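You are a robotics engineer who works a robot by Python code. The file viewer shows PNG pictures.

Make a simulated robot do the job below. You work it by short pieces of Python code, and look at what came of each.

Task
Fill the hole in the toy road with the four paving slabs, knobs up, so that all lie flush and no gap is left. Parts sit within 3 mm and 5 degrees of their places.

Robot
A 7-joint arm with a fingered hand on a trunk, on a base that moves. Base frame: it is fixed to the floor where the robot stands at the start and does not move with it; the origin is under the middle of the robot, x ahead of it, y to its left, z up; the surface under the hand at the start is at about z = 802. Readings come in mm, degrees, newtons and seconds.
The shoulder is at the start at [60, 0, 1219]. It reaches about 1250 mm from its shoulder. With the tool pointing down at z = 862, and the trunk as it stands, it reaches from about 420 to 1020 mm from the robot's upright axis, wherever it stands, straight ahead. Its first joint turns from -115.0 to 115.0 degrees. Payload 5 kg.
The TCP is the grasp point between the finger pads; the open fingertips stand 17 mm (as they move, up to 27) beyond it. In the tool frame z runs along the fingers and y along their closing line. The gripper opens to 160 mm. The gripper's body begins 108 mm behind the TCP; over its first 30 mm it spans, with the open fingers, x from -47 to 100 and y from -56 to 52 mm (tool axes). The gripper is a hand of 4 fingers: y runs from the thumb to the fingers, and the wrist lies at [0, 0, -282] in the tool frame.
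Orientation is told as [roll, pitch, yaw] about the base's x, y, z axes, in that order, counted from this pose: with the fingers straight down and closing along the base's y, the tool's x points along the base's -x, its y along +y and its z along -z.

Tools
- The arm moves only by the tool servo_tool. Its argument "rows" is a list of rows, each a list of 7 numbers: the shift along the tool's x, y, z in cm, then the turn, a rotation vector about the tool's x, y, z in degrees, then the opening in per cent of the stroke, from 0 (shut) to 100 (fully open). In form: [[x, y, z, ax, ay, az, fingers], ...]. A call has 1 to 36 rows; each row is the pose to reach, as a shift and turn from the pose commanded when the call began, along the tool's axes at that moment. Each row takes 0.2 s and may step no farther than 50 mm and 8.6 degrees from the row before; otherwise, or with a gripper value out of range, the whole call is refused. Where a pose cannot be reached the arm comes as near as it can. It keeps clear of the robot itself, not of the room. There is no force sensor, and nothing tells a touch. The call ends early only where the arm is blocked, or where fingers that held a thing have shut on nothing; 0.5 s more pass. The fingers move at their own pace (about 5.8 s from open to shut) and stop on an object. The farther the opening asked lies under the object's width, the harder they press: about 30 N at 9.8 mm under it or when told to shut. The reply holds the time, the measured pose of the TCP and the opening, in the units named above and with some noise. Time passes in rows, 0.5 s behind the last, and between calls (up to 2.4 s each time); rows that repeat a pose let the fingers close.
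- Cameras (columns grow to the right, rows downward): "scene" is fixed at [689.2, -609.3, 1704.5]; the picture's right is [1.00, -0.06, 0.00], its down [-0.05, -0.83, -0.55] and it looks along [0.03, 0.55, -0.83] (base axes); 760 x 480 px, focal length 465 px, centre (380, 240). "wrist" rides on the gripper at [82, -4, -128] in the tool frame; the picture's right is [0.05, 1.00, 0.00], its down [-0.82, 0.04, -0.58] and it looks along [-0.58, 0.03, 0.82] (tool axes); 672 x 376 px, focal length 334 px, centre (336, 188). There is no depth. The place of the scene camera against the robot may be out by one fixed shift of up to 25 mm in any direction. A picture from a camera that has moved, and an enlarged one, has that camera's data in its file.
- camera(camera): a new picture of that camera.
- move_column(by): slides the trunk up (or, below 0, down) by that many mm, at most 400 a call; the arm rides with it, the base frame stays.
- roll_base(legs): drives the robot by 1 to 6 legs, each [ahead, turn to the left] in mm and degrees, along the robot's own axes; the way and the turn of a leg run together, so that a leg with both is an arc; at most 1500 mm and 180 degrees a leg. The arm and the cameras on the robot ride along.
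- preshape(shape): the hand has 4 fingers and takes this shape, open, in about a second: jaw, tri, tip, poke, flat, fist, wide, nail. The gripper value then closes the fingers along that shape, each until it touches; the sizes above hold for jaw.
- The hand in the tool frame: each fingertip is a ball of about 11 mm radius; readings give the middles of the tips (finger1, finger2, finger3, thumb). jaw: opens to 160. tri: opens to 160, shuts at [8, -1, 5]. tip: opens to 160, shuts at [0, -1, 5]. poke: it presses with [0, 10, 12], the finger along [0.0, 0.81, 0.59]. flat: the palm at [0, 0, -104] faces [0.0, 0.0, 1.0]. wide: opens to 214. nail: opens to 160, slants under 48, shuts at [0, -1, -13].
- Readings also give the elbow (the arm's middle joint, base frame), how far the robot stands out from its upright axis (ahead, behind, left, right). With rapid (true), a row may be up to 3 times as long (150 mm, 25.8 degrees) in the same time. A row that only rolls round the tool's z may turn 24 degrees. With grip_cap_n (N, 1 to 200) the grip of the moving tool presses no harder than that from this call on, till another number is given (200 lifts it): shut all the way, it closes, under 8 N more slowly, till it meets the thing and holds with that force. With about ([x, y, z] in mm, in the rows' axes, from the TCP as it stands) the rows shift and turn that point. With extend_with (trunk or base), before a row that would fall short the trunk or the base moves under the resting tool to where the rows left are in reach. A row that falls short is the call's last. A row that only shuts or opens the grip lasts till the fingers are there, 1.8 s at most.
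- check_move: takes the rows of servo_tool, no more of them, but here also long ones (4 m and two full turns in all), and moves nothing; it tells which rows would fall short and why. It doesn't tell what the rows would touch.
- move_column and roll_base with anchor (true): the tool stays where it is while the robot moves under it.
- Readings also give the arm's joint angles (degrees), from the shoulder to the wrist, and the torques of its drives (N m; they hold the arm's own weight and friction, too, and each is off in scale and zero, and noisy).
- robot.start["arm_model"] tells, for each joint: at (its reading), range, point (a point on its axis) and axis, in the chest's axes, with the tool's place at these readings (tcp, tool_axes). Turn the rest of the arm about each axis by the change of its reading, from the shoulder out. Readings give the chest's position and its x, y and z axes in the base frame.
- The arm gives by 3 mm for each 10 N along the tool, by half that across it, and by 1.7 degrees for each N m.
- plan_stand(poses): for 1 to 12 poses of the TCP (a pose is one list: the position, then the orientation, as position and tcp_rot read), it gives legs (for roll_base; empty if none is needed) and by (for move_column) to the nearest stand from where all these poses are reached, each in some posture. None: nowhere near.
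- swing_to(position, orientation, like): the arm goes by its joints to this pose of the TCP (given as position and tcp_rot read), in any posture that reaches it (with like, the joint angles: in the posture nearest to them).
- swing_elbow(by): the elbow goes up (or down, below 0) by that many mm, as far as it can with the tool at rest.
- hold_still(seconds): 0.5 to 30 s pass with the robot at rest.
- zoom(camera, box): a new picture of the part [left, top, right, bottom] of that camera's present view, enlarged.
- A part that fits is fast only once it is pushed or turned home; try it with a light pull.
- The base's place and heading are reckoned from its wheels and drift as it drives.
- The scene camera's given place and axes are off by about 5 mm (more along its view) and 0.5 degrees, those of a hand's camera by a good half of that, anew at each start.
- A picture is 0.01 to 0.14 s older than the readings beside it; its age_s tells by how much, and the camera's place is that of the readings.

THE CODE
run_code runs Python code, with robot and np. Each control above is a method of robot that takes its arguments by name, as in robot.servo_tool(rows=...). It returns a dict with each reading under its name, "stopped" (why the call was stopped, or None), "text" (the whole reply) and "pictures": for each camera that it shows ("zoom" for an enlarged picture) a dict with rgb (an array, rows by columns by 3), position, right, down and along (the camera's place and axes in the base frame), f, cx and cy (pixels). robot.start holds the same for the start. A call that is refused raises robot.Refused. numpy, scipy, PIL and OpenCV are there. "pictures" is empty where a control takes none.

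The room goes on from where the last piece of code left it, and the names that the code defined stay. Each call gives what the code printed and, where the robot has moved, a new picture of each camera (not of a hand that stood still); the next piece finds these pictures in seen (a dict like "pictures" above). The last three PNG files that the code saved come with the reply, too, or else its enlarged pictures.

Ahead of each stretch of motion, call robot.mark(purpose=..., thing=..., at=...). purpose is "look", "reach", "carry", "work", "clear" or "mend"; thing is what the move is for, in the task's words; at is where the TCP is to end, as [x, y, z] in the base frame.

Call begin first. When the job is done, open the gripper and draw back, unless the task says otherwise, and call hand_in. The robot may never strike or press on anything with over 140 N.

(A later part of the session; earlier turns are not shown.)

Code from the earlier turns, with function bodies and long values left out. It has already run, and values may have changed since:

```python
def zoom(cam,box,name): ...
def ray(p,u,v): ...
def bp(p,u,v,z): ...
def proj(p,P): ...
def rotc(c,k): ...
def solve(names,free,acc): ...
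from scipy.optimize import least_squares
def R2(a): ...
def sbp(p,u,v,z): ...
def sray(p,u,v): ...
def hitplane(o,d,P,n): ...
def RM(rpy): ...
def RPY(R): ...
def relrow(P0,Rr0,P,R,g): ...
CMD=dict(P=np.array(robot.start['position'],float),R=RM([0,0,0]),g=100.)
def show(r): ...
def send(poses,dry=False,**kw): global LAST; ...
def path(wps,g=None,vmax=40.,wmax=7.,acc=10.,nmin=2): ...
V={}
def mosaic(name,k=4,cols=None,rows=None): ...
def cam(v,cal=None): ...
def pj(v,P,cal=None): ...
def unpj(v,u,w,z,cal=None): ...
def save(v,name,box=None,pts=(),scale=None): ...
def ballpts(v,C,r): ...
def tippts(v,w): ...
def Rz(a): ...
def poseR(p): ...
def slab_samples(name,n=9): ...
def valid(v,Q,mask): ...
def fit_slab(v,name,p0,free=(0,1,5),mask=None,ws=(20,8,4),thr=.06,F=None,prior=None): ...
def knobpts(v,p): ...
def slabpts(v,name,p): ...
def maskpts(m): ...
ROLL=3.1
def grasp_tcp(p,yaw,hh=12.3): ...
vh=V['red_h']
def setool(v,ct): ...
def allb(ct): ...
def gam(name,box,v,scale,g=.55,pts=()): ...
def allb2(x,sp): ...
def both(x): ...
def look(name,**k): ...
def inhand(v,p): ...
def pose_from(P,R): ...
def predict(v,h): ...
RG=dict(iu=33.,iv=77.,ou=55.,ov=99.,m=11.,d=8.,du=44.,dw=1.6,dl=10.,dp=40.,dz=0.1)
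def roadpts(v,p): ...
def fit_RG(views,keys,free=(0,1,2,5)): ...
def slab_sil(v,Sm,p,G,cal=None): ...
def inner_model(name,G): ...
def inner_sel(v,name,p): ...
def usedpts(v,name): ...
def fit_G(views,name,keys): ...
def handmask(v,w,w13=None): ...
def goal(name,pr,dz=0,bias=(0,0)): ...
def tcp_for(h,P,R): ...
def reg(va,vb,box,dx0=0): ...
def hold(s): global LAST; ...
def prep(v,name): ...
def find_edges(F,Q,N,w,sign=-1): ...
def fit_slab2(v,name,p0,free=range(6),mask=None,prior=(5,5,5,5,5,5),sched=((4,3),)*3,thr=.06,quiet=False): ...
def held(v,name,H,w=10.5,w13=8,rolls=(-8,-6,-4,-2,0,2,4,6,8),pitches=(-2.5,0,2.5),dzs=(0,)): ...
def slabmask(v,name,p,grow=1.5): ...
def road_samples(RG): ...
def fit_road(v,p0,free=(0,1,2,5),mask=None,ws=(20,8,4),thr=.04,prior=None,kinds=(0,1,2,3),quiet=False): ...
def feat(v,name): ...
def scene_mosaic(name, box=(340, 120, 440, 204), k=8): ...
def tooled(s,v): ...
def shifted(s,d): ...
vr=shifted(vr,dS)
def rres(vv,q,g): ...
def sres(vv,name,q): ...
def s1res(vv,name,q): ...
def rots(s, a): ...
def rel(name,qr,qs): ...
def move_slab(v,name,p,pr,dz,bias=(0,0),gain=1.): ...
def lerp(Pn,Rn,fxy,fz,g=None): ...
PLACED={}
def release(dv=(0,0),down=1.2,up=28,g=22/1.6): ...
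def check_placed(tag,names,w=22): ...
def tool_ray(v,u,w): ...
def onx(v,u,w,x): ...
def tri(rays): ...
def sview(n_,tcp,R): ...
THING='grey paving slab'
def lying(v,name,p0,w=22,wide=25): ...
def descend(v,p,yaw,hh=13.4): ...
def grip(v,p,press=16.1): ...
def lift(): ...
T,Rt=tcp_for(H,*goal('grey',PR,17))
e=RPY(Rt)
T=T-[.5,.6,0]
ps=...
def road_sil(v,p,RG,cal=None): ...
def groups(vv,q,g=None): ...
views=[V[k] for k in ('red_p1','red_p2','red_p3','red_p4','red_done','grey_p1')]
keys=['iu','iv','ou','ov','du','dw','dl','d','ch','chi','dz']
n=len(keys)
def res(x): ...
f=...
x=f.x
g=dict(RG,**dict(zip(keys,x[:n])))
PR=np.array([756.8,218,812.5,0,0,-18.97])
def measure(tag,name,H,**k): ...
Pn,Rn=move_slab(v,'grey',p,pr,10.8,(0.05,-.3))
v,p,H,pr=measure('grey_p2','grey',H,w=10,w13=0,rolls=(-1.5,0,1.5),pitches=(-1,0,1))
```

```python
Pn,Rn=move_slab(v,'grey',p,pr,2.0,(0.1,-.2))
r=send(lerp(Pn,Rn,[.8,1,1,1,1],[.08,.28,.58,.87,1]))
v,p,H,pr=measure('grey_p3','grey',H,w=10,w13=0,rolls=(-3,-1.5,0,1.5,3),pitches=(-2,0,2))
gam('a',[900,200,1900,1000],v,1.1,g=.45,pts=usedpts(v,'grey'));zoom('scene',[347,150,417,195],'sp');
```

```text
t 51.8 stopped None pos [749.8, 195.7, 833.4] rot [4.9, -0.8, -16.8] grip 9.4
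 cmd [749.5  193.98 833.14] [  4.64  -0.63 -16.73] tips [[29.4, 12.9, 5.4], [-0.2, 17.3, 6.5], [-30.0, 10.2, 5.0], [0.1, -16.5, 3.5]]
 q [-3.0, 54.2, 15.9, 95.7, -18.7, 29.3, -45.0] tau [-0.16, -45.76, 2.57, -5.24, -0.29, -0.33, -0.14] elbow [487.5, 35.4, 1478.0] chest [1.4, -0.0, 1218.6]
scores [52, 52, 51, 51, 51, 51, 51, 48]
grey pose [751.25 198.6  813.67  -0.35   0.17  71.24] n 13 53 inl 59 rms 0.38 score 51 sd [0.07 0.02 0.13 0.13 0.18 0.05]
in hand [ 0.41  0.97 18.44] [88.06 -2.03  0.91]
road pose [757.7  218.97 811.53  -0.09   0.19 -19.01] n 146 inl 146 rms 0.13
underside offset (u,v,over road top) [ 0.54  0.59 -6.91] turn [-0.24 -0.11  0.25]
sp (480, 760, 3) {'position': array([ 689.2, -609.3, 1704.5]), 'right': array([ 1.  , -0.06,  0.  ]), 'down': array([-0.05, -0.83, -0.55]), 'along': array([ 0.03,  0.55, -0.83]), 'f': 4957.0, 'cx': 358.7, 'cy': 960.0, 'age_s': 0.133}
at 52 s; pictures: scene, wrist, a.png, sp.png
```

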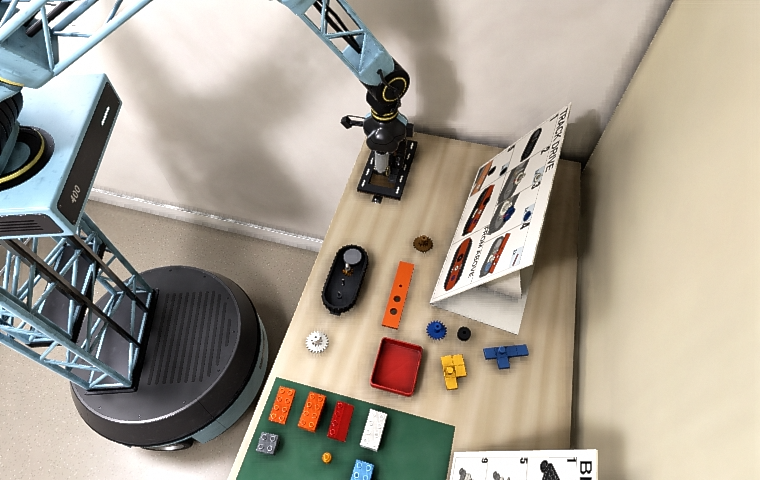

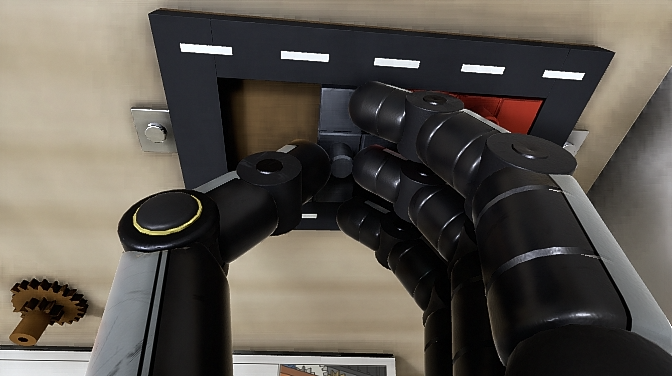

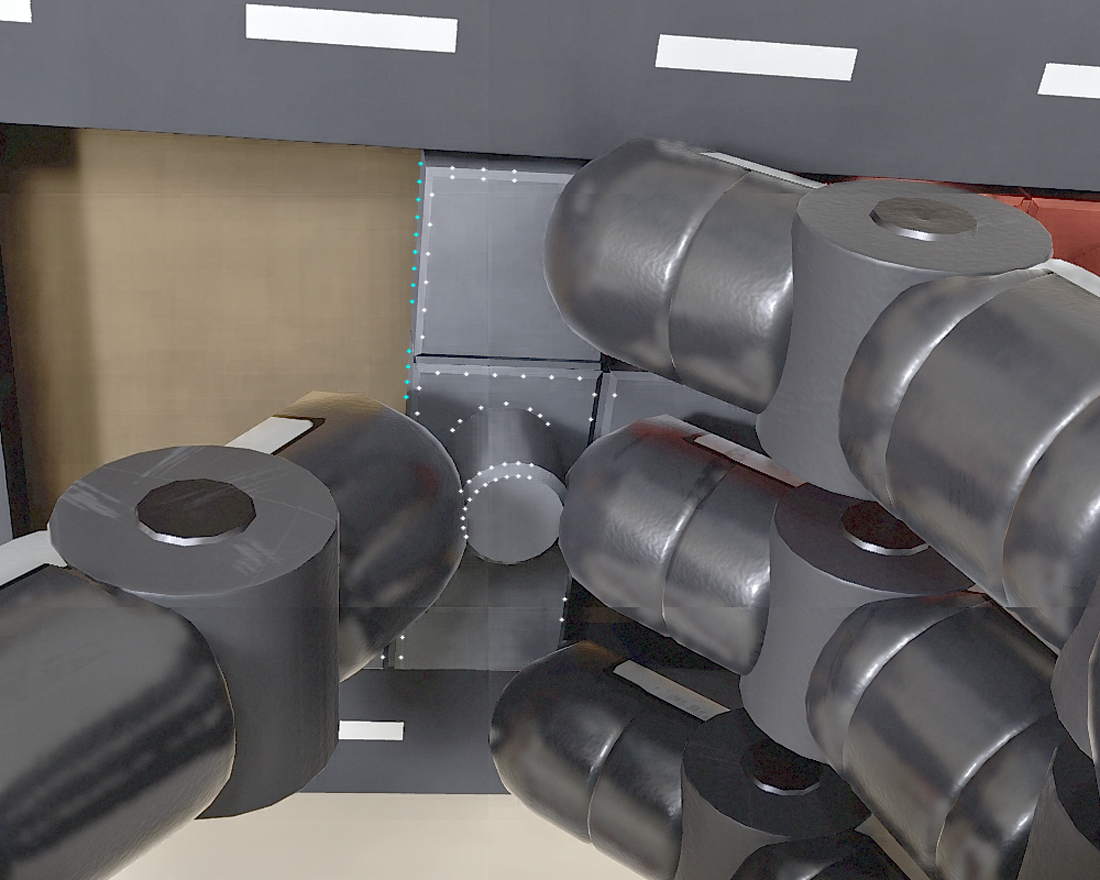

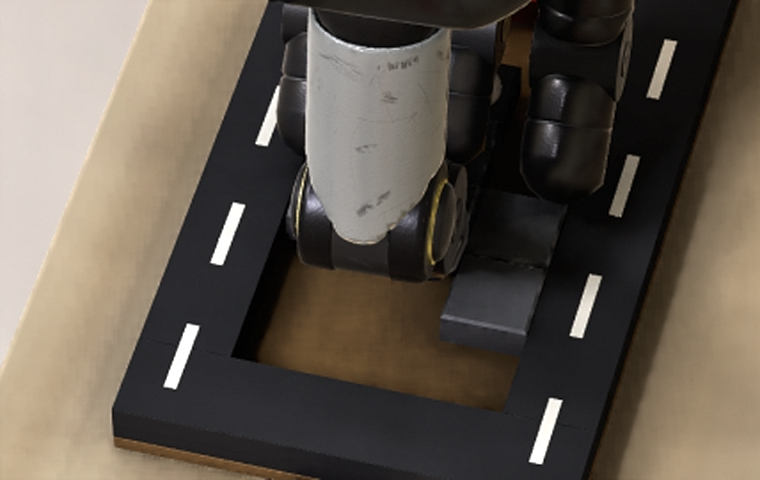

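```python
r=release((-.7,-.8),down=1.3)
v,pts=check_placed('grey_done',['grey'])
gam('a',[700,0,2200,1100],v,.8,pts=pts);zoom('scene',[347,150,417,195],'sp');
```

```text
t 54.6 stopped None pos [749.0, 193.4, 858.7] rot [4.8, -0.9, -16.6] grip 22.6
 cmd [748.58 193.45 859.84] [  4.64  -0.63 -16.73] tips [[29.5, 21.7, 6.2], [0.3, 22.0, 7.5], [-30.1, 20.5, 5.3], [-0.3, -22.8, 3.6]]
 q [-2.3, 51.8, 16.6, 96.6, -18.3, 30.9, -45.3] tau [0.09, -43.8, 3.35, -6.44, -0.11, -0.14, -0.21] elbow [475.8, 28.3, 1494.3] chest [1.0, -0.1, 1218.7]
road pose [757.29 218.24 813.63   0.02   0.18 -19.07] n 165 inl 165 rms 0.17
grey pose [749.96 197.2  813.65  -0.04   0.28  71.2 ] n 52 97 inl 114 rms 0.41 score 90 sd [0.05 0.01 0.1  0.09 0.08 0.05]
underside offset (u,v,over road top) [-0.07 -0.29 -9.  ] turn [-0.09  0.08  0.27]
sp (480, 760, 3) {'position': array([ 689.2, -609.3, 1704.5]), 'right': array([ 1.  , -0.06,  0.  ]), 'down': array([-0.05, -0.83, -0.55]), 'along': array([ 0.03,  0.55, -0.83]), 'f': 4957.0, 'cx': 358.7, 'cy': 960.0, 'age_s': 0.11}
at 55 s; pictures: scene, wrist, a.png, sp.png
```

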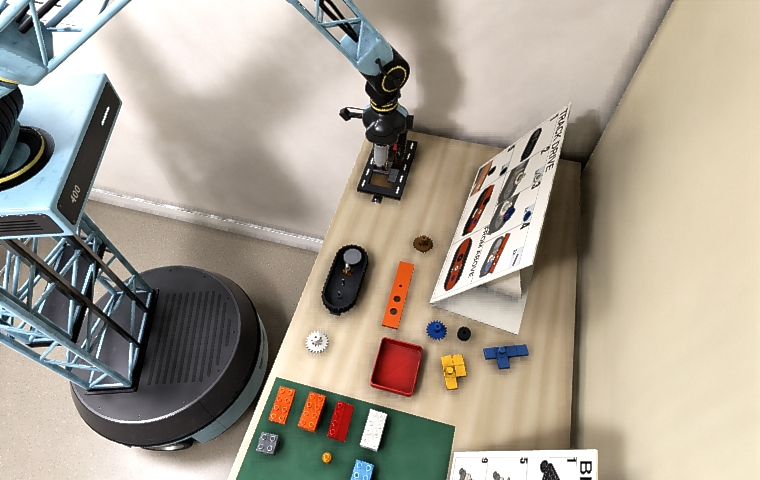

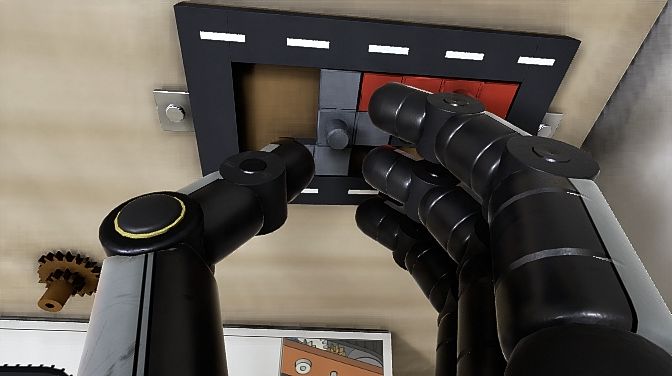

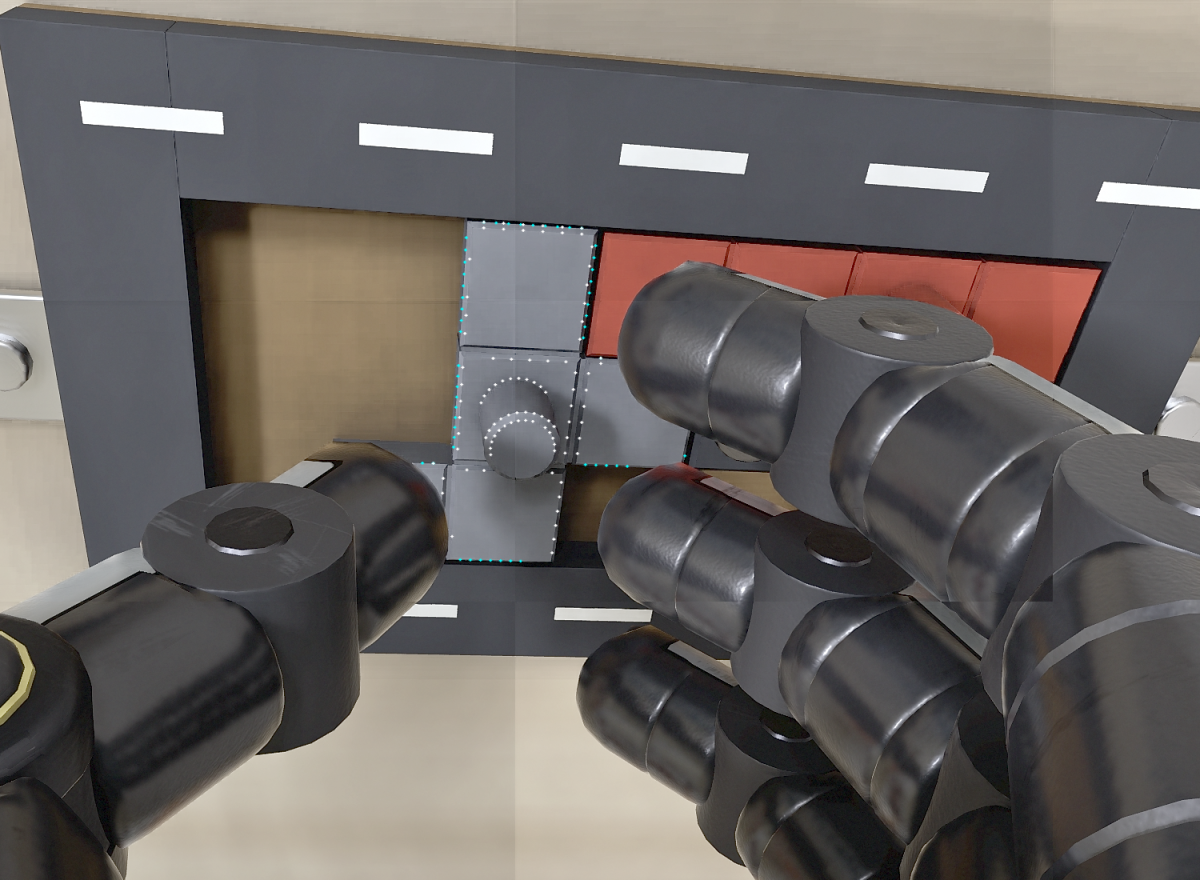

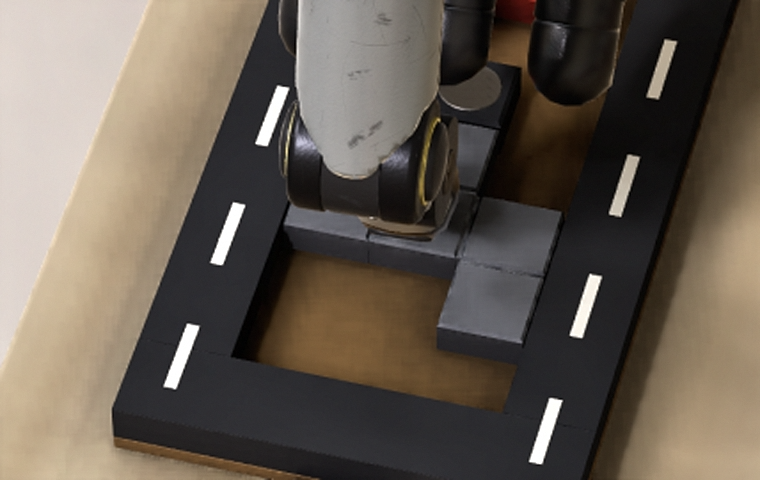

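```python
THING='yellow paving slab'
robot.mark(purpose='reach',thing=THING,at=[834.5,-336,826])
ps=path([[738,80,900,ROLL,0,-24],[736,-160,910,ROLL,0,-55],[790,-305,895,ROLL,0,-82],[833.5,-336,868,ROLL,0,-87.6]],vmax=46,acc=9)
r=send(ps)
v=look('yellow_h')
p=lying(v,'yellow',np.array([834.7,-336.2,808.6,0,0,2.4]))
gam('a',[850,100,1950,1100],v,.9,pts=usedpts(v,'yellow'))
```

```text
t 58.7 stopped None pos [833.3, -336.8, 868.8] rot [3.1, 0.1, -87.7] grip 22.8
 cmd [ 833.5 -336.   868. ] [  3.1   0.  -87.6] tips [[29.5, 21.7, 6.2], [0.3, 22.0, 7.5], [-30.1, 20.5, 5.3], [-0.3, -22.8, 3.6]]
 q [25.1, 61.0, 2.0, 70.5, -0.5, 45.7, -26.1] tau [0.85, -51.07, -0.93, -8.82, -0.28, -0.21, -0.09] elbow [474.5, -191.8, 1421.9] chest [1.2, -0.2, 1218.7]
yellow pose [ 833.73 -336.81  808.6     0.      0.      2.46] n 75 inl 66 rms 0.28
yellow pose [ 833.75 -336.76  808.71    0.      0.      2.46] n 75 118 inl 175 rms 0.25 score 160 sd [0.01 0.02 0.07 0.02]
in tool [ 1.34 -3.21 59.13]
at 59 s; pictures: scene, wrist, a.png
```

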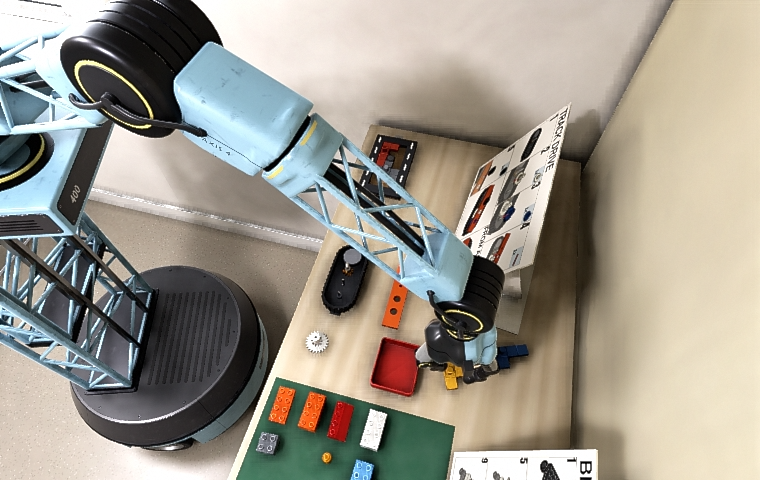

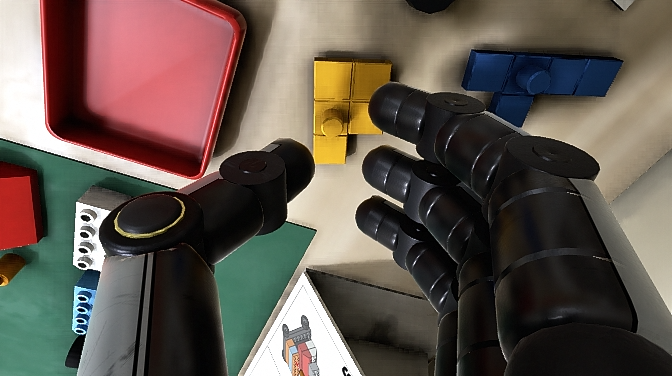

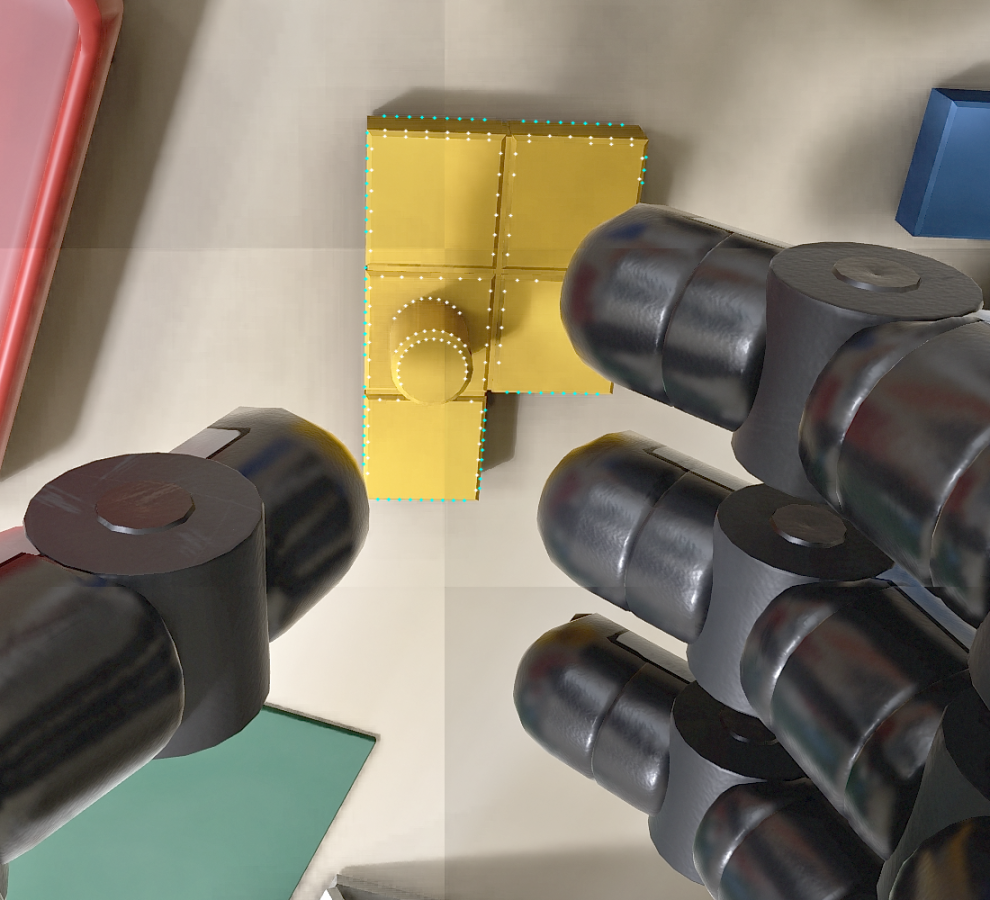

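```python
PB=lying(v,'blue',np.array([943,-303,808.6,0,0,1.5]))
yaw=p[5]-90;r=descend(v,p,yaw)
v=look('yellow_g');p=lying(v,'yellow',p)
gam('a',[950,200,1850,1100],v,1.1,pts=usedpts(v,'yellow'))
```

```text
blue pose [ 943.57 -304.9   808.6     0.      0.      1.65] n 63 inl 62 rms 0.30
blue pose [ 943.54 -304.9   808.63    0.      0.      1.65] n 63 49 inl 97 rms 0.35 score 85 sd [0.05 0.02 0.07 0.03]
in tool [ 28.96 107.56  65.23]
to [ 833.37 -336.78  827.15]
t 60.5 stopped None pos [834.5, -334.9, 827.4] rot [3.1, 0.0, -87.5] grip 22.8
 cmd [ 833.07 -334.67  827.22] [  3.1    0.   -87.54] tips [[29.5, 21.7, 6.2], [-0.3, 22.1, 5.5], [-30.1, 20.5, 5.3], [-0.3, -22.8, 3.6]]
 q [25.0, 64.1, 2.0, 70.0, -0.5, 43.1, -26.2] tau [0.76, -49.9, -1.41, -7.49, -0.25, 0.03, -0.16] elbow [486.4, -195.3, 1399.7] chest [1.1, -0.2, 1218.7]
yellow pose [ 834.76 -338.11  808.71    0.      0.      2.43] n 44 inl 36 rms 0.27
yellow pose [ 834.77 -338.26  808.19    0.      0.      2.43] n 44 60 inl 81 rms 0.45 score 64 sd [0.01 0.05 0.12 0.03]
in tool [-3.27 -0.4  18.48]
at 61 s; pictures: scene, wrist, a.png
```

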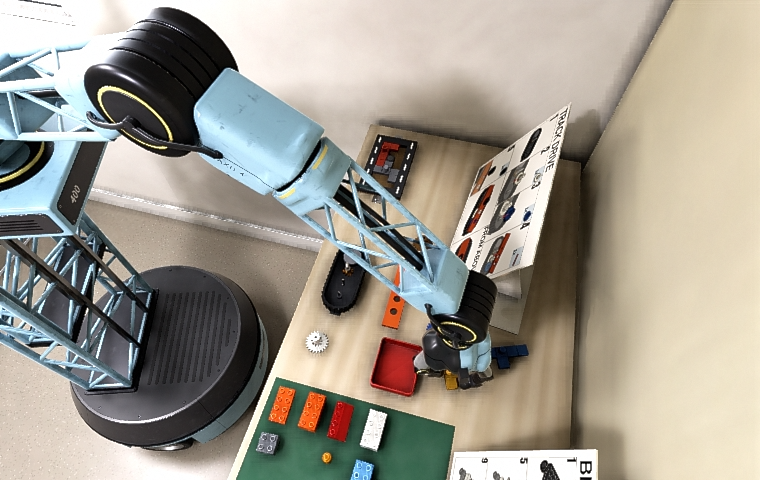

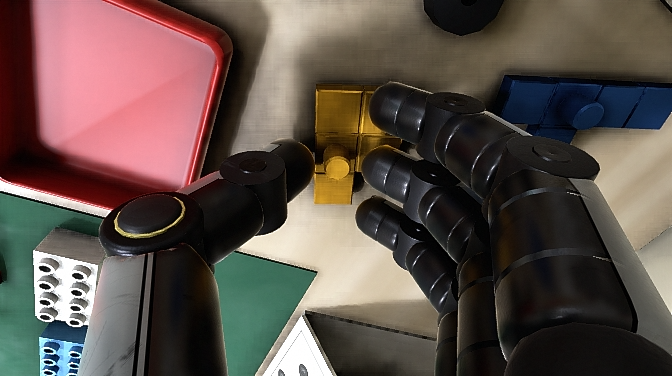

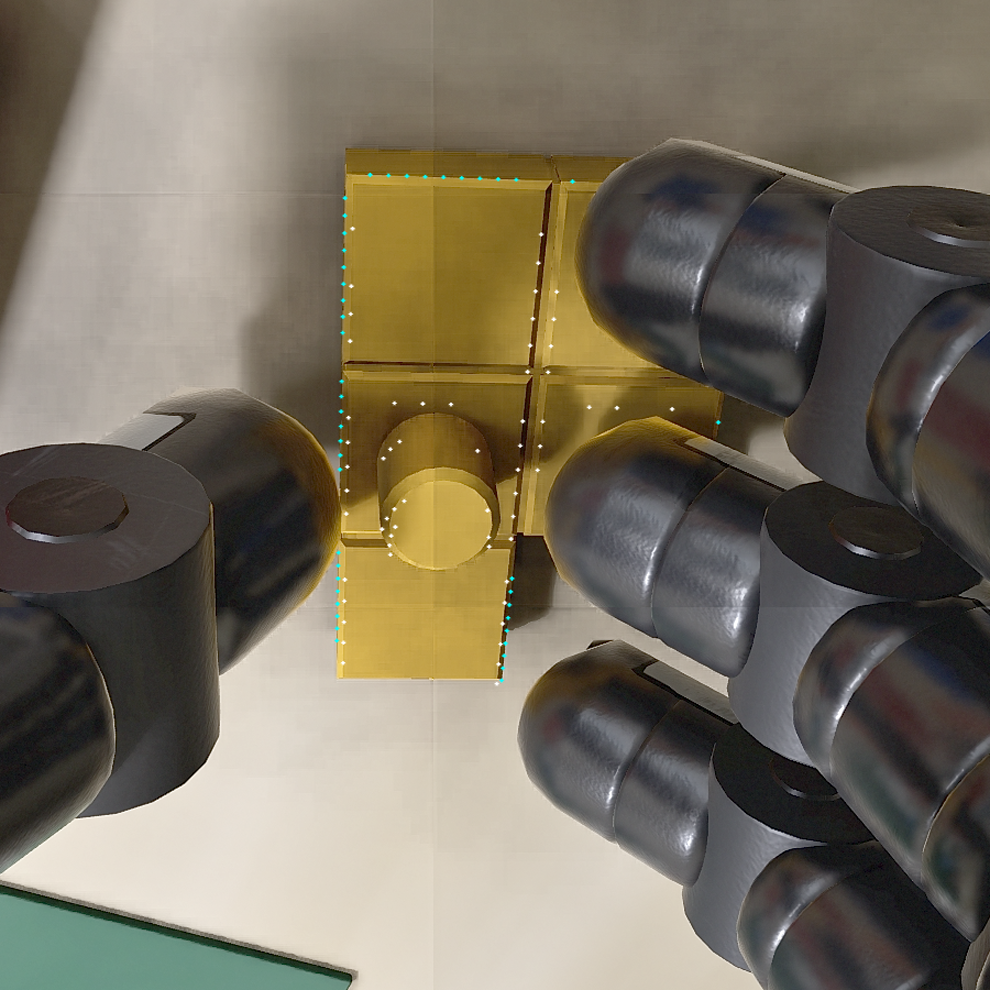

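```python
def lying(v,name,p0,w=22):
    m=handmask(v,w);out=[];o,_=cam(v)
    for dx in (-3,0,3):
        for dy in (-3,0,3):
            q=np.array(p0,float)+[dx,dy,0,0,0,0];q=fit_slab2(v,name,q,free=(0,1,2,5),mask=m,sched=((14,0),(6,0),(4,3),(4,3)),quiet=True,thr=.04);out.append((v['score'],q))
    p=max(out,key=lambda a:a[0])[1];d=(p[:3]-o)/(p[2]-o[2])
    for dz in (-1.5,0,1.5):
        q=p.copy();q[:3]+=d*dz;q=fit_slab2(v,name,q,free=(0,1,2,5),mask=m,quiet=True,thr=.04);out.append((v['score'],q))
    p=fit_slab2(v,name,max(out,key=lambda a:a[0])[1],free=(0,1,2,5),mask=m);print('in tool',inhand(v,p)[0]);return p
p=lying(v,'yellow',p+[0,2,0,0,0,0])
gam('a',[950,200,1850,1100],v,1.1,pts=usedpts(v,'yellow'))
```

```text
yellow pose [ 834.64 -335.37  808.41    0.      0.      2.43] n 53 100 inl 142 rms 0.31 score 124 sd [0.01 0.03 0.06 0.02]
in tool [-0.38 -0.39 18.26]
at 61 s; pictures: a.png
```

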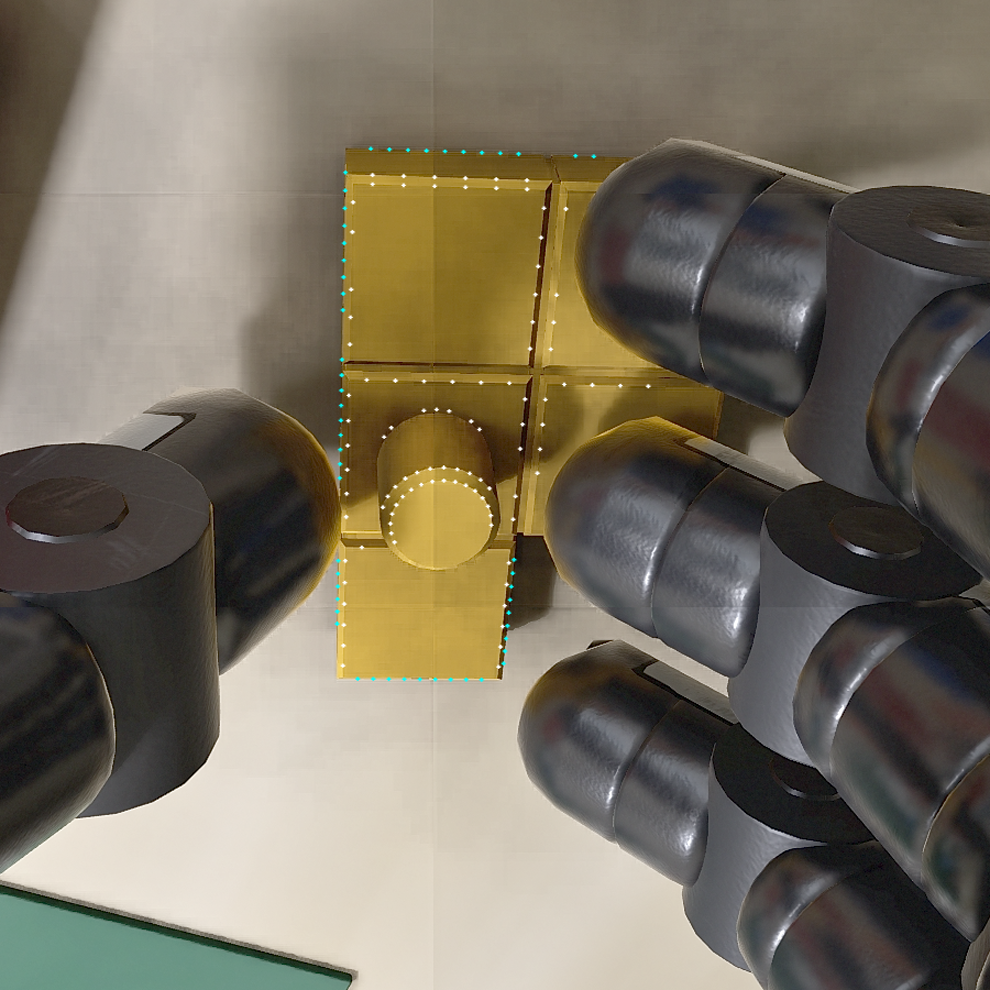

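```python
H=inhand(v,p);r=grip(v,p,press=15.9)
assert r['grip_width']>8
robot.mark(purpose='carry',thing=THING,at=(goal('yellow',PR)[0]+[0,0,20]).tolist())
r=lift()
v=look('yellow_l');p,H=held(v,'yellow',(np.array([.2,.8,18.3]),H[1]),w=10,w13=4,rolls=(-6,-3,0,3,6),dzs=(-.5,.5))
gam('a',[1050,250,1850,1050],v,1.3,pts=usedpts(v,'yellow'))
```

```text
t 62.9 stopped None pos [833.9, -335.6, 826.3] rot [3.1, 0.0, -87.5] grip 16.8
 cmd [ 833.29 -335.05  824.86] [  3.1    0.   -87.54] tips [[30.7, 16.8, 5.4], [1.1, 18.1, 5.0], [-29.7, 16.6, 5.2], [-0.3, -18.7, 2.6]]
 q [25.1, 64.1, 2.1, 70.1, -0.5, 42.9, -26.3] tau [-0.29, -48.38, -0.98, -7.7, -0.22, -0.29, -0.16] elbow [486.4, -195.3, 1399.7] chest [0.8, -0.2, 1218.7]
t 65.7 stopped None pos [834.8, -335.0, 847.2] rot [3.1, 0.0, -87.6] grip 16.2
 cmd [ 833.29 -335.05  847.86] [  3.1    0.   -87.54] tips [[30.7, 16.8, 5.4], [0.5, 17.3, 7.0], [-29.7, 16.6, 5.2], [0.7, -17.2, 3.0]]
 q [25.0, 62.5, 2.0, 70.6, -0.5, 44.2, -26.2] tau [-0.27, -51.69, -1.12, -9.31, -0.18, -0.08, -0.11] elbow [479.5, -192.5, 1410.1] chest [1.1, -0.3, 1218.7]
scores [43, 39, 37, 35, 29, 28, 28, 28]
yellow pose [ 832.18 -336.55  826.84   -4.06    6.6     2.14] n 15 53 inl 60 rms 0.53 score 43 sd [0.02 0.09 0.2  0.28 0.1  0.05]
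in hand [-1.55 -0.81 20.03] [89.98 -6.76 -3.9 ]
at 66 s; pictures: scene, wrist, a.png
```

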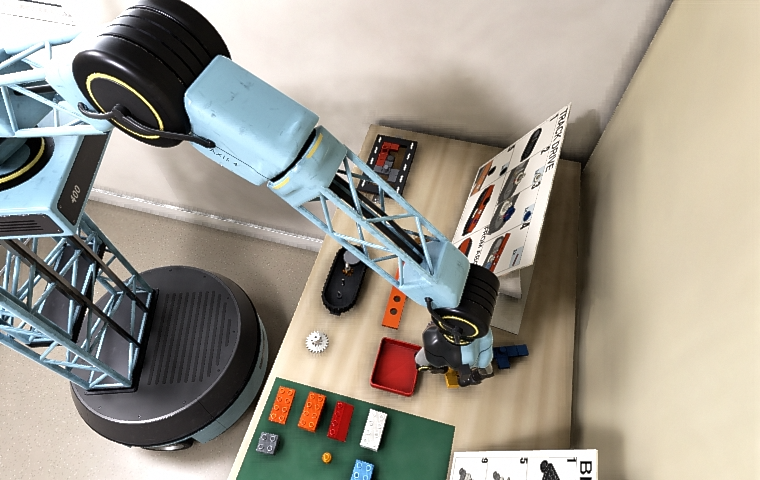

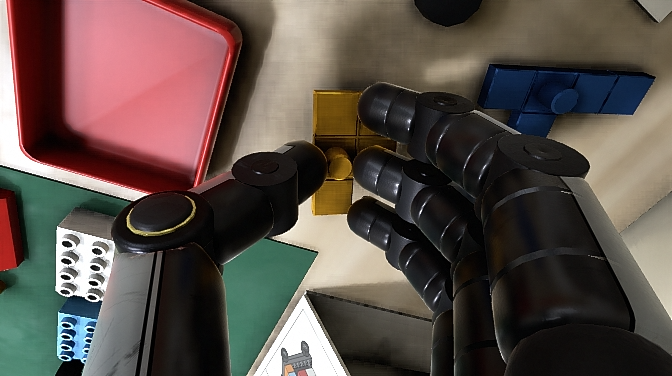

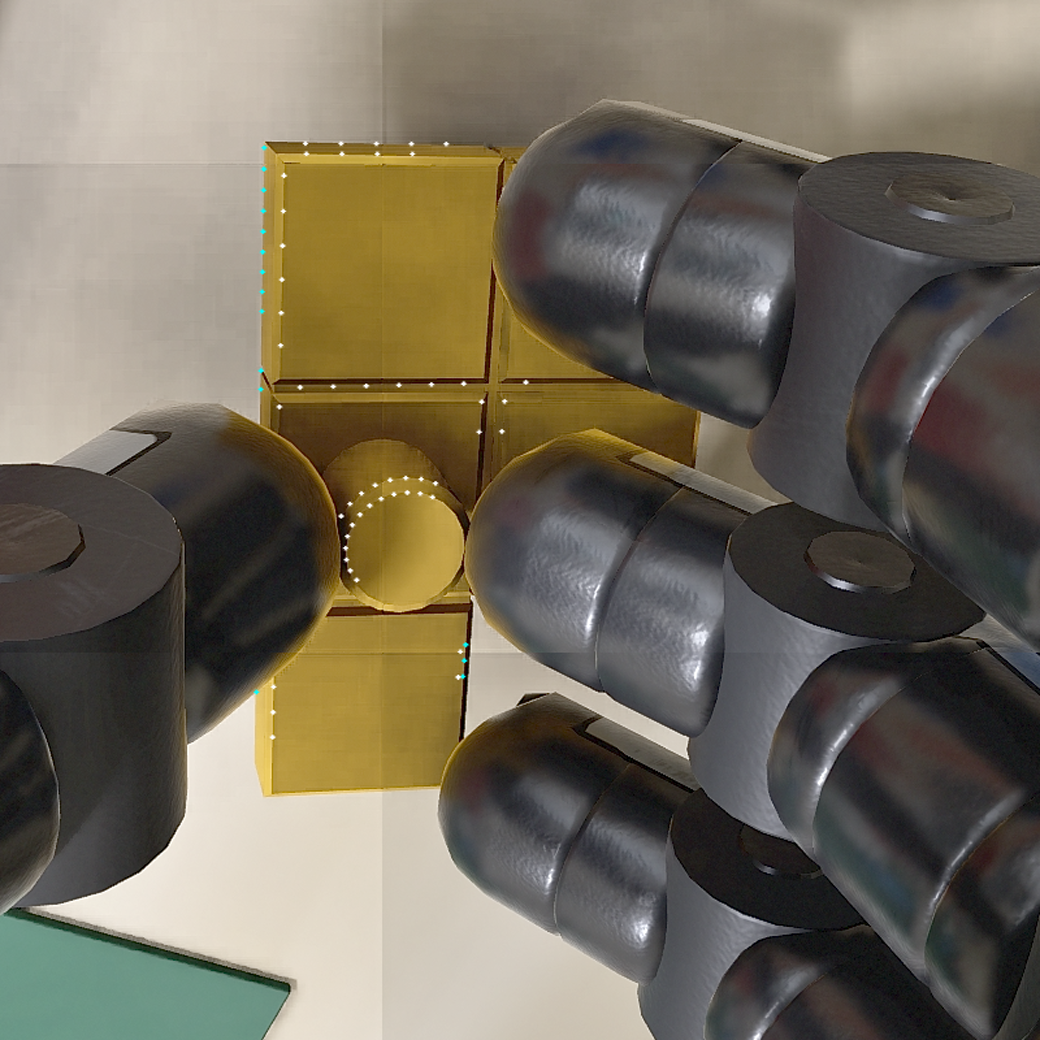

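```python
H0=inhand(V['yellow_g'],V['yellow_g']['pose_yellow'])
p,H=held(v,'yellow',(np.array([.2,.8,18.3]),H0[1]),w=11,w13=9,rolls=(-8,-6,-4,4,6,8),pitches=(-14,-12,-10,-8,8,10,12,14),dzs=(0,1.2))
gam('a',[1050,250,1850,1050],v,1.3,pts=usedpts(v,'yellow'));zoom('scene',[420,345,500,397],'sp');
```

```text
scores [63, 62, 60, 60, 59, 59, 59, 58]
yellow pose [ 832.18 -337.86  828.75  -12.22    6.27    1.52] n 33 67 inl 91 rms 0.30 score 81 sd [0.01 0.04 0.07 0.06 0.08 0.04]
in hand [-2.86 -0.75 18.12] [ 89.84  -6.72 -12.11]
sp (480, 760, 3) {'position': array([ 689.2, -609.3, 1704.5]), 'right': array([ 1.  , -0.06,  0.  ]), 'down': array([-0.05, -0.83, -0.55]), 'along': array([ 0.03,  0.55, -0.83]), 'f': 4289.7, 'cx': -358.5, 'cy': -969.2, 'age_s': 0.118}
at 66 s; pictures: a.png, sp.png
```

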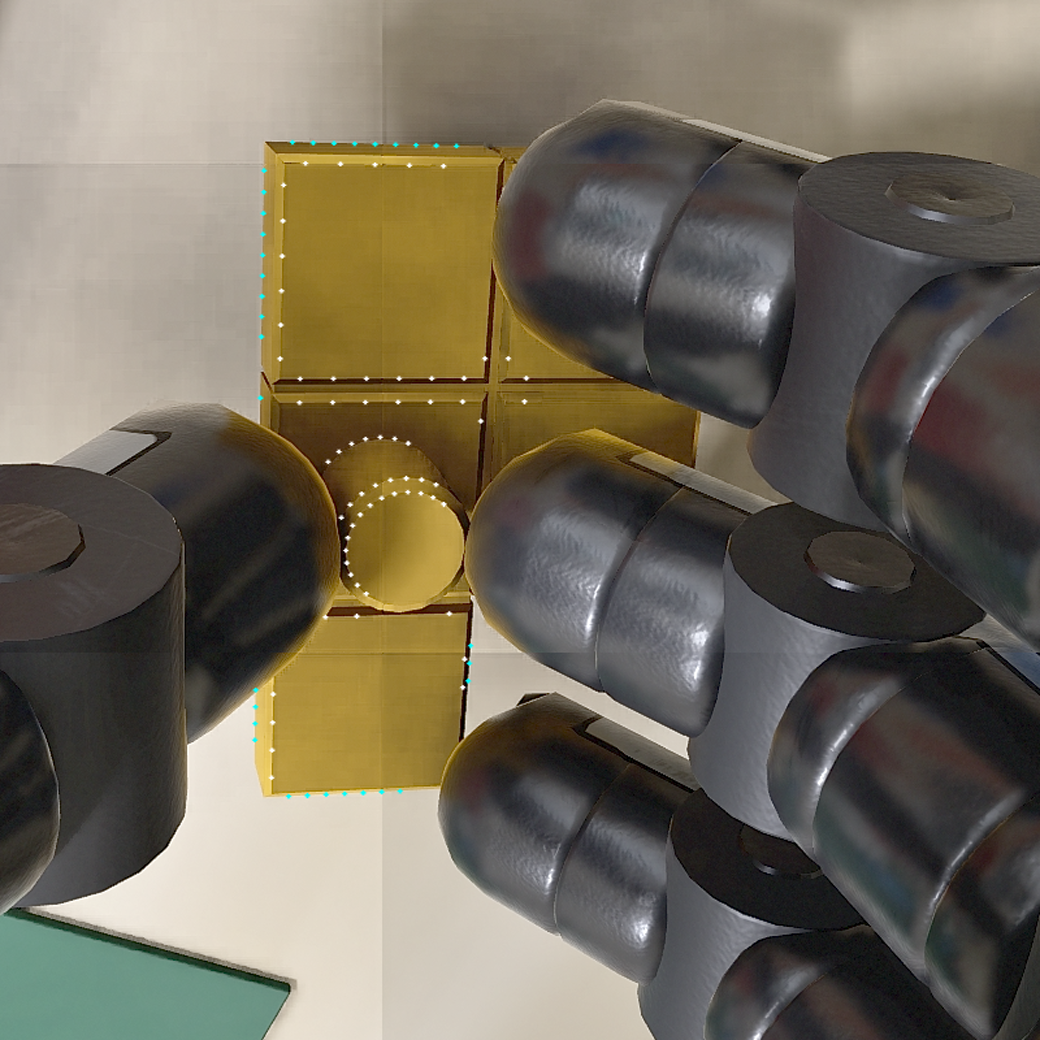

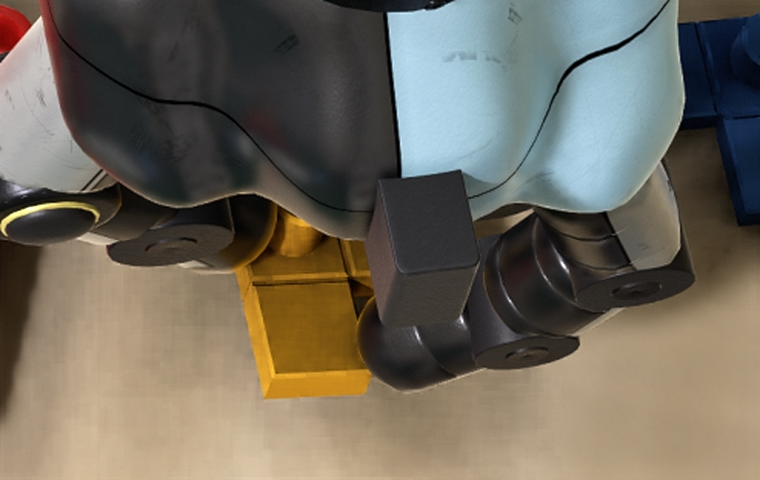

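```python
P=CMD['P'];R=CMD['R']
robot.mark(purpose='mend',thing=THING,at=(P-[0,0,21]).tolist())
r=send([(P-[0,0,z],R,0) for z in (3,8,13,17,20,21)]+[(P-[0,0,21],R,19/1.6)])
v=look('yellow_g2');p=lying(v,'yellow',V['yellow_g']['pose_yellow'],w=19)
gam('a',[950,200,1850,1100],v,1.1,pts=usedpts(v,'yellow'))
```

```text
clock: 67.3
position: [833.7, -335.5, 836.7]
tcp_rot: [3.1, 0.0, -87.6]
grip_width: 0.0
shape: jaw
fingertips: [[29.5, 8.3, 5.0], [-0.2, 10.0, 7.3], [-30.1, 7.8, 6.4], [0.1, -10.1, 3.0]]
joint angles: [25.0, 63.4, 2.0, 70.1, -0.6, 43.8, -26.1]
joint torques: [0.13, -47.37, -0.61, -7.68, -0.16, -0.44, -0.15]
elbow: [481.6, -194.6, 1403.3]
joints allow a turn about the tool's z of: [230.0, -170.0]
trunk travel left (down, up): [-574.0, 416.0]
robot x, y, heading: [1.9, -0.4, -0.0]
stands out: [894.0, 310.0, 350.0, 398.0]
chest position: [-1.3, 0.1, 1218.7]
chest axes: [[1.0, 0.0, 0.0003], [0.0, 1.0, -0.0001], [-0.0003, 0.0001, 1.0]]
stopped in row 5: the held thing left the tool; the commanded pose is now the measured one
t 67.3 stopped stopped in row 5: the held thing left the tool; the commanded pose is now the measured one pos [833.7, -335.5, 836.7] rot [3.1, 0.0, -87.6] grip 0.0
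 cmd [ 833.7 -335.5  836.7] [  3.1   0.  -87.6] tips [[29.5, 8.3, 5.0], [-0.2, 10.0, 7.3], [-30.1, 7.8, 6.4], [0.1, -10.1, 3.0]]
 q [25.0, 63.4, 2.0, 70.1, -0.6, 43.8, -26.1] tau [0.13, -47.37, -0.61, -7.68, -0.16, -0.44, -0.15] elbow [481.6, -194.6, 1403.3] chest [-1.3, 0.1, 1218.7]
yellow pose [ 832.   -331.72  809.11    0.      0.      3.77] n 14 48 inl 49 rms 0.71 score 27 sd [0.03 0.13 0.22 0.08]
in tool [ 5.51 -1.74 25.67]
at 67 s; pictures: scene, wrist, a.png
```

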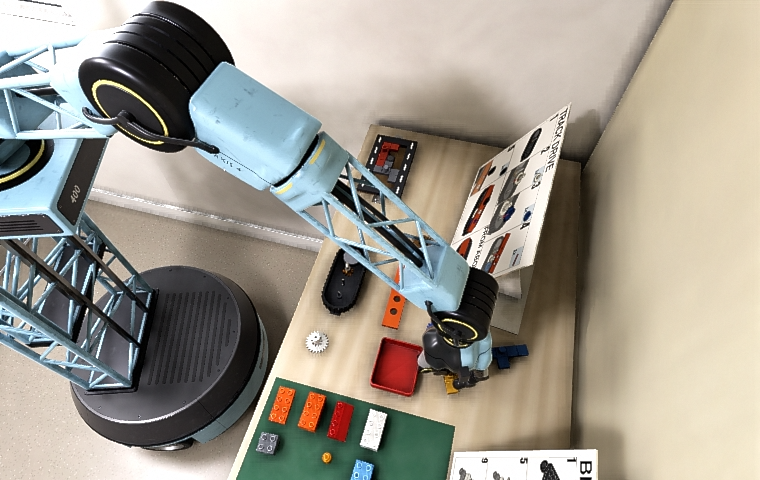

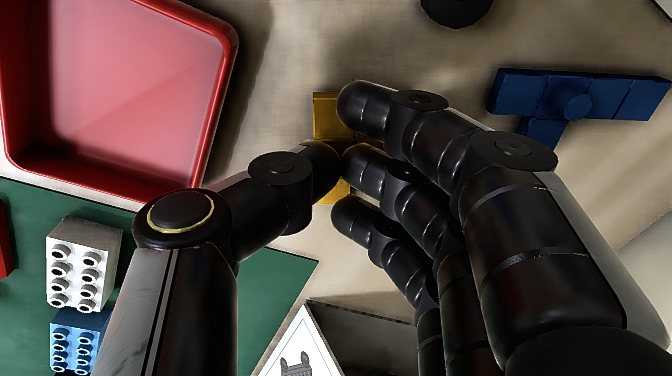

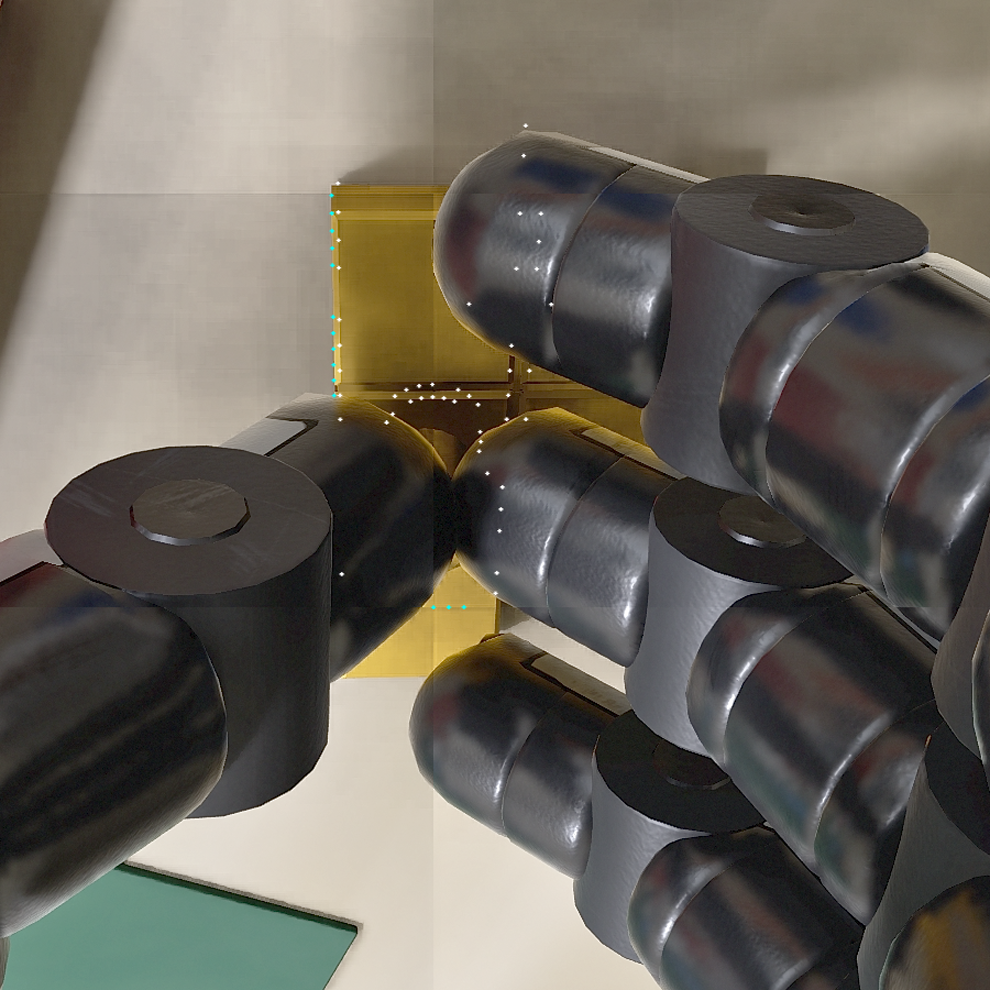

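```python
CMD['g']=0
p=lying(v,'yellow',np.array([833,-343,808.5,0,0,4.]),w=-5)
gam('a',[950,200,1850,1100],v,1.1,pts=usedpts(v,'yellow'));zoom('scene',[420,345,500,397],'sp')
# where is the fingertip's lowest corner?
for xx in (30,33,36): print(onx(vh,1562,327,xx),onx(vh,1547,581,xx-30),onx(vh,1100,550,xx-30))
```

```text
yellow pose [ 833.   -344.7   807.08    0.      0.      4.15] n 18 18 inl 35 rms 0.25 score 31 sd [0.06 0.06 0.13 0.14]
in tool [-7.49 -1.38 27.73]
sp (480, 760, 3) {'position': array([ 689.2, -609.3, 1704.5]), 'right': array([ 1.  , -0.06,  0.  ]), 'down': array([-0.05, -0.83, -0.55]), 'along': array([ 0.03,  0.55, -0.83]), 'f': 4289.7, 'cx': -358.5, 'cy': -969.2, 'age_s': 0.124}
[30.   26.   42.26] [ 0.   26.77 29.89] [  0.   -33.11  32.66]
[33.   24.26 32.54] [ 3.   25.63 24.13] [  3.   -32.08  26.81]
[36.   22.51 22.82] [ 6.   24.49 18.38] [  6.   -31.06  20.95]
at 67 s; pictures: a.png, sp.png
```

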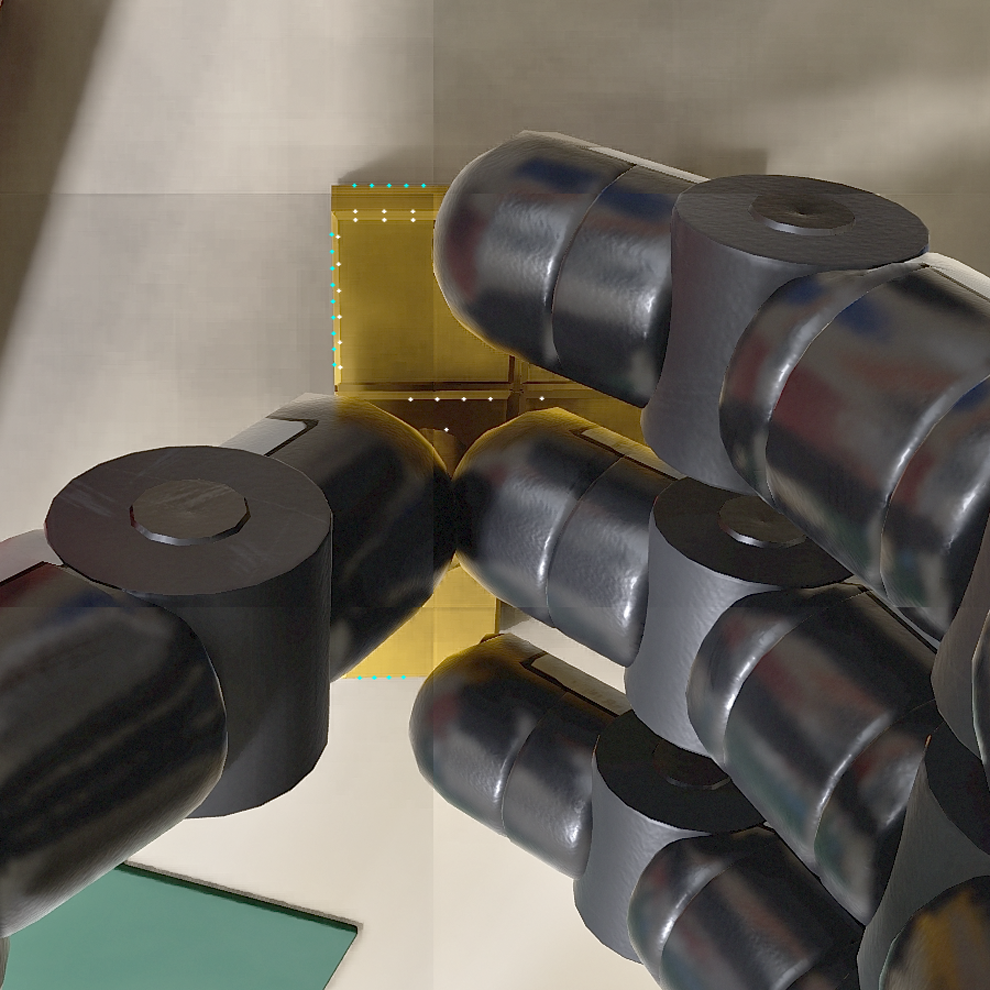

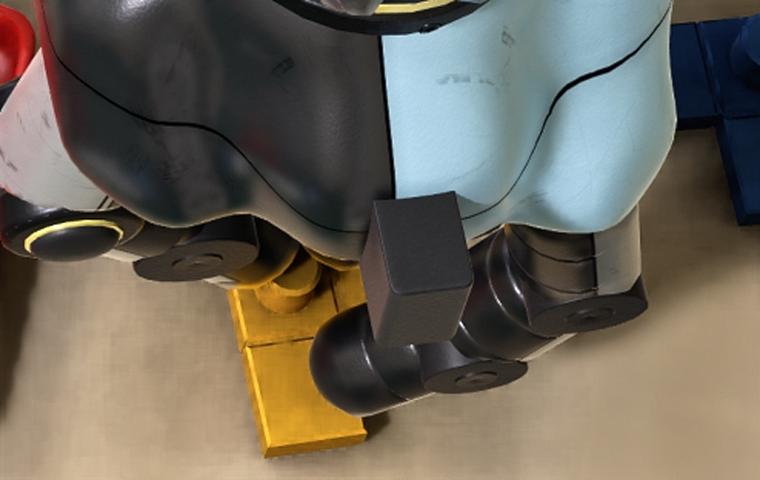

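```python
ROLL=7.;p[2]=808.2;p[1]+=.6
yaw=p[5]-90;T=grasp_tcp(p,yaw,12.9);print(T,v['tcp'],CMD['P'])
robot.mark(purpose='mend',thing=THING,at=T.tolist())
Tc=T-[.3,0,.2];P=CMD['P'];g=21/1.6
def mix(a,z): return (np.r_[(P+(Tc-P)*a)[:2],z],RM([3.1+(ROLL-3.1)*a,0,-87.6+(yaw+87.6)*a]),g)
r=send([mix(0,839),mix(.15,841),mix(.45,842),mix(.8,841.5),mix(1,839),mix(1,835),mix(1,Tc[2]+4),mix(1,Tc[2]+1),mix(1,Tc[2])])
v=look('yellow_g3');p=lying(v,'yellow',p,w=21)
gam('a',[950,200,1850,1100],v,1.1,pts=usedpts(v,'yellow'))
```

```text
[ 832.29 -344.15  826.1 ] [ 832.53 -337.2   834.84] [ 833.7 -335.5  836.7]
t 69.2 stopped None pos [832.2, -344.9, 827.2] rot [6.9, 0.0, -86.0] grip 21.4
 cmd [ 831.99 -344.15  825.9 ] [  7.     0.   -85.85] tips [[30.5, 20.9, 5.6], [-0.4, 20.2, 6.0], [-29.8, 20.9, 6.4], [0.2, -23.1, 3.7]]
 q [27.4, 63.1, 3.9, 72.9, -0.2, 38.2, -29.5] tau [0.5, -48.42, -0.89, -7.5, -0.25, -0.24, -0.23] elbow [474.5, -209.4, 1408.4] chest [-1.1, -0.0, 1218.9]
yellow pose [ 833.66 -343.95  808.26    0.      0.      4.26] n 54 100 inl 137 rms 0.33 score 116 sd [0.01 0.03 0.06 0.03]
in tool [ 1.37 -0.07 17.19]
at 69 s; pictures: scene, wrist, a.png
```

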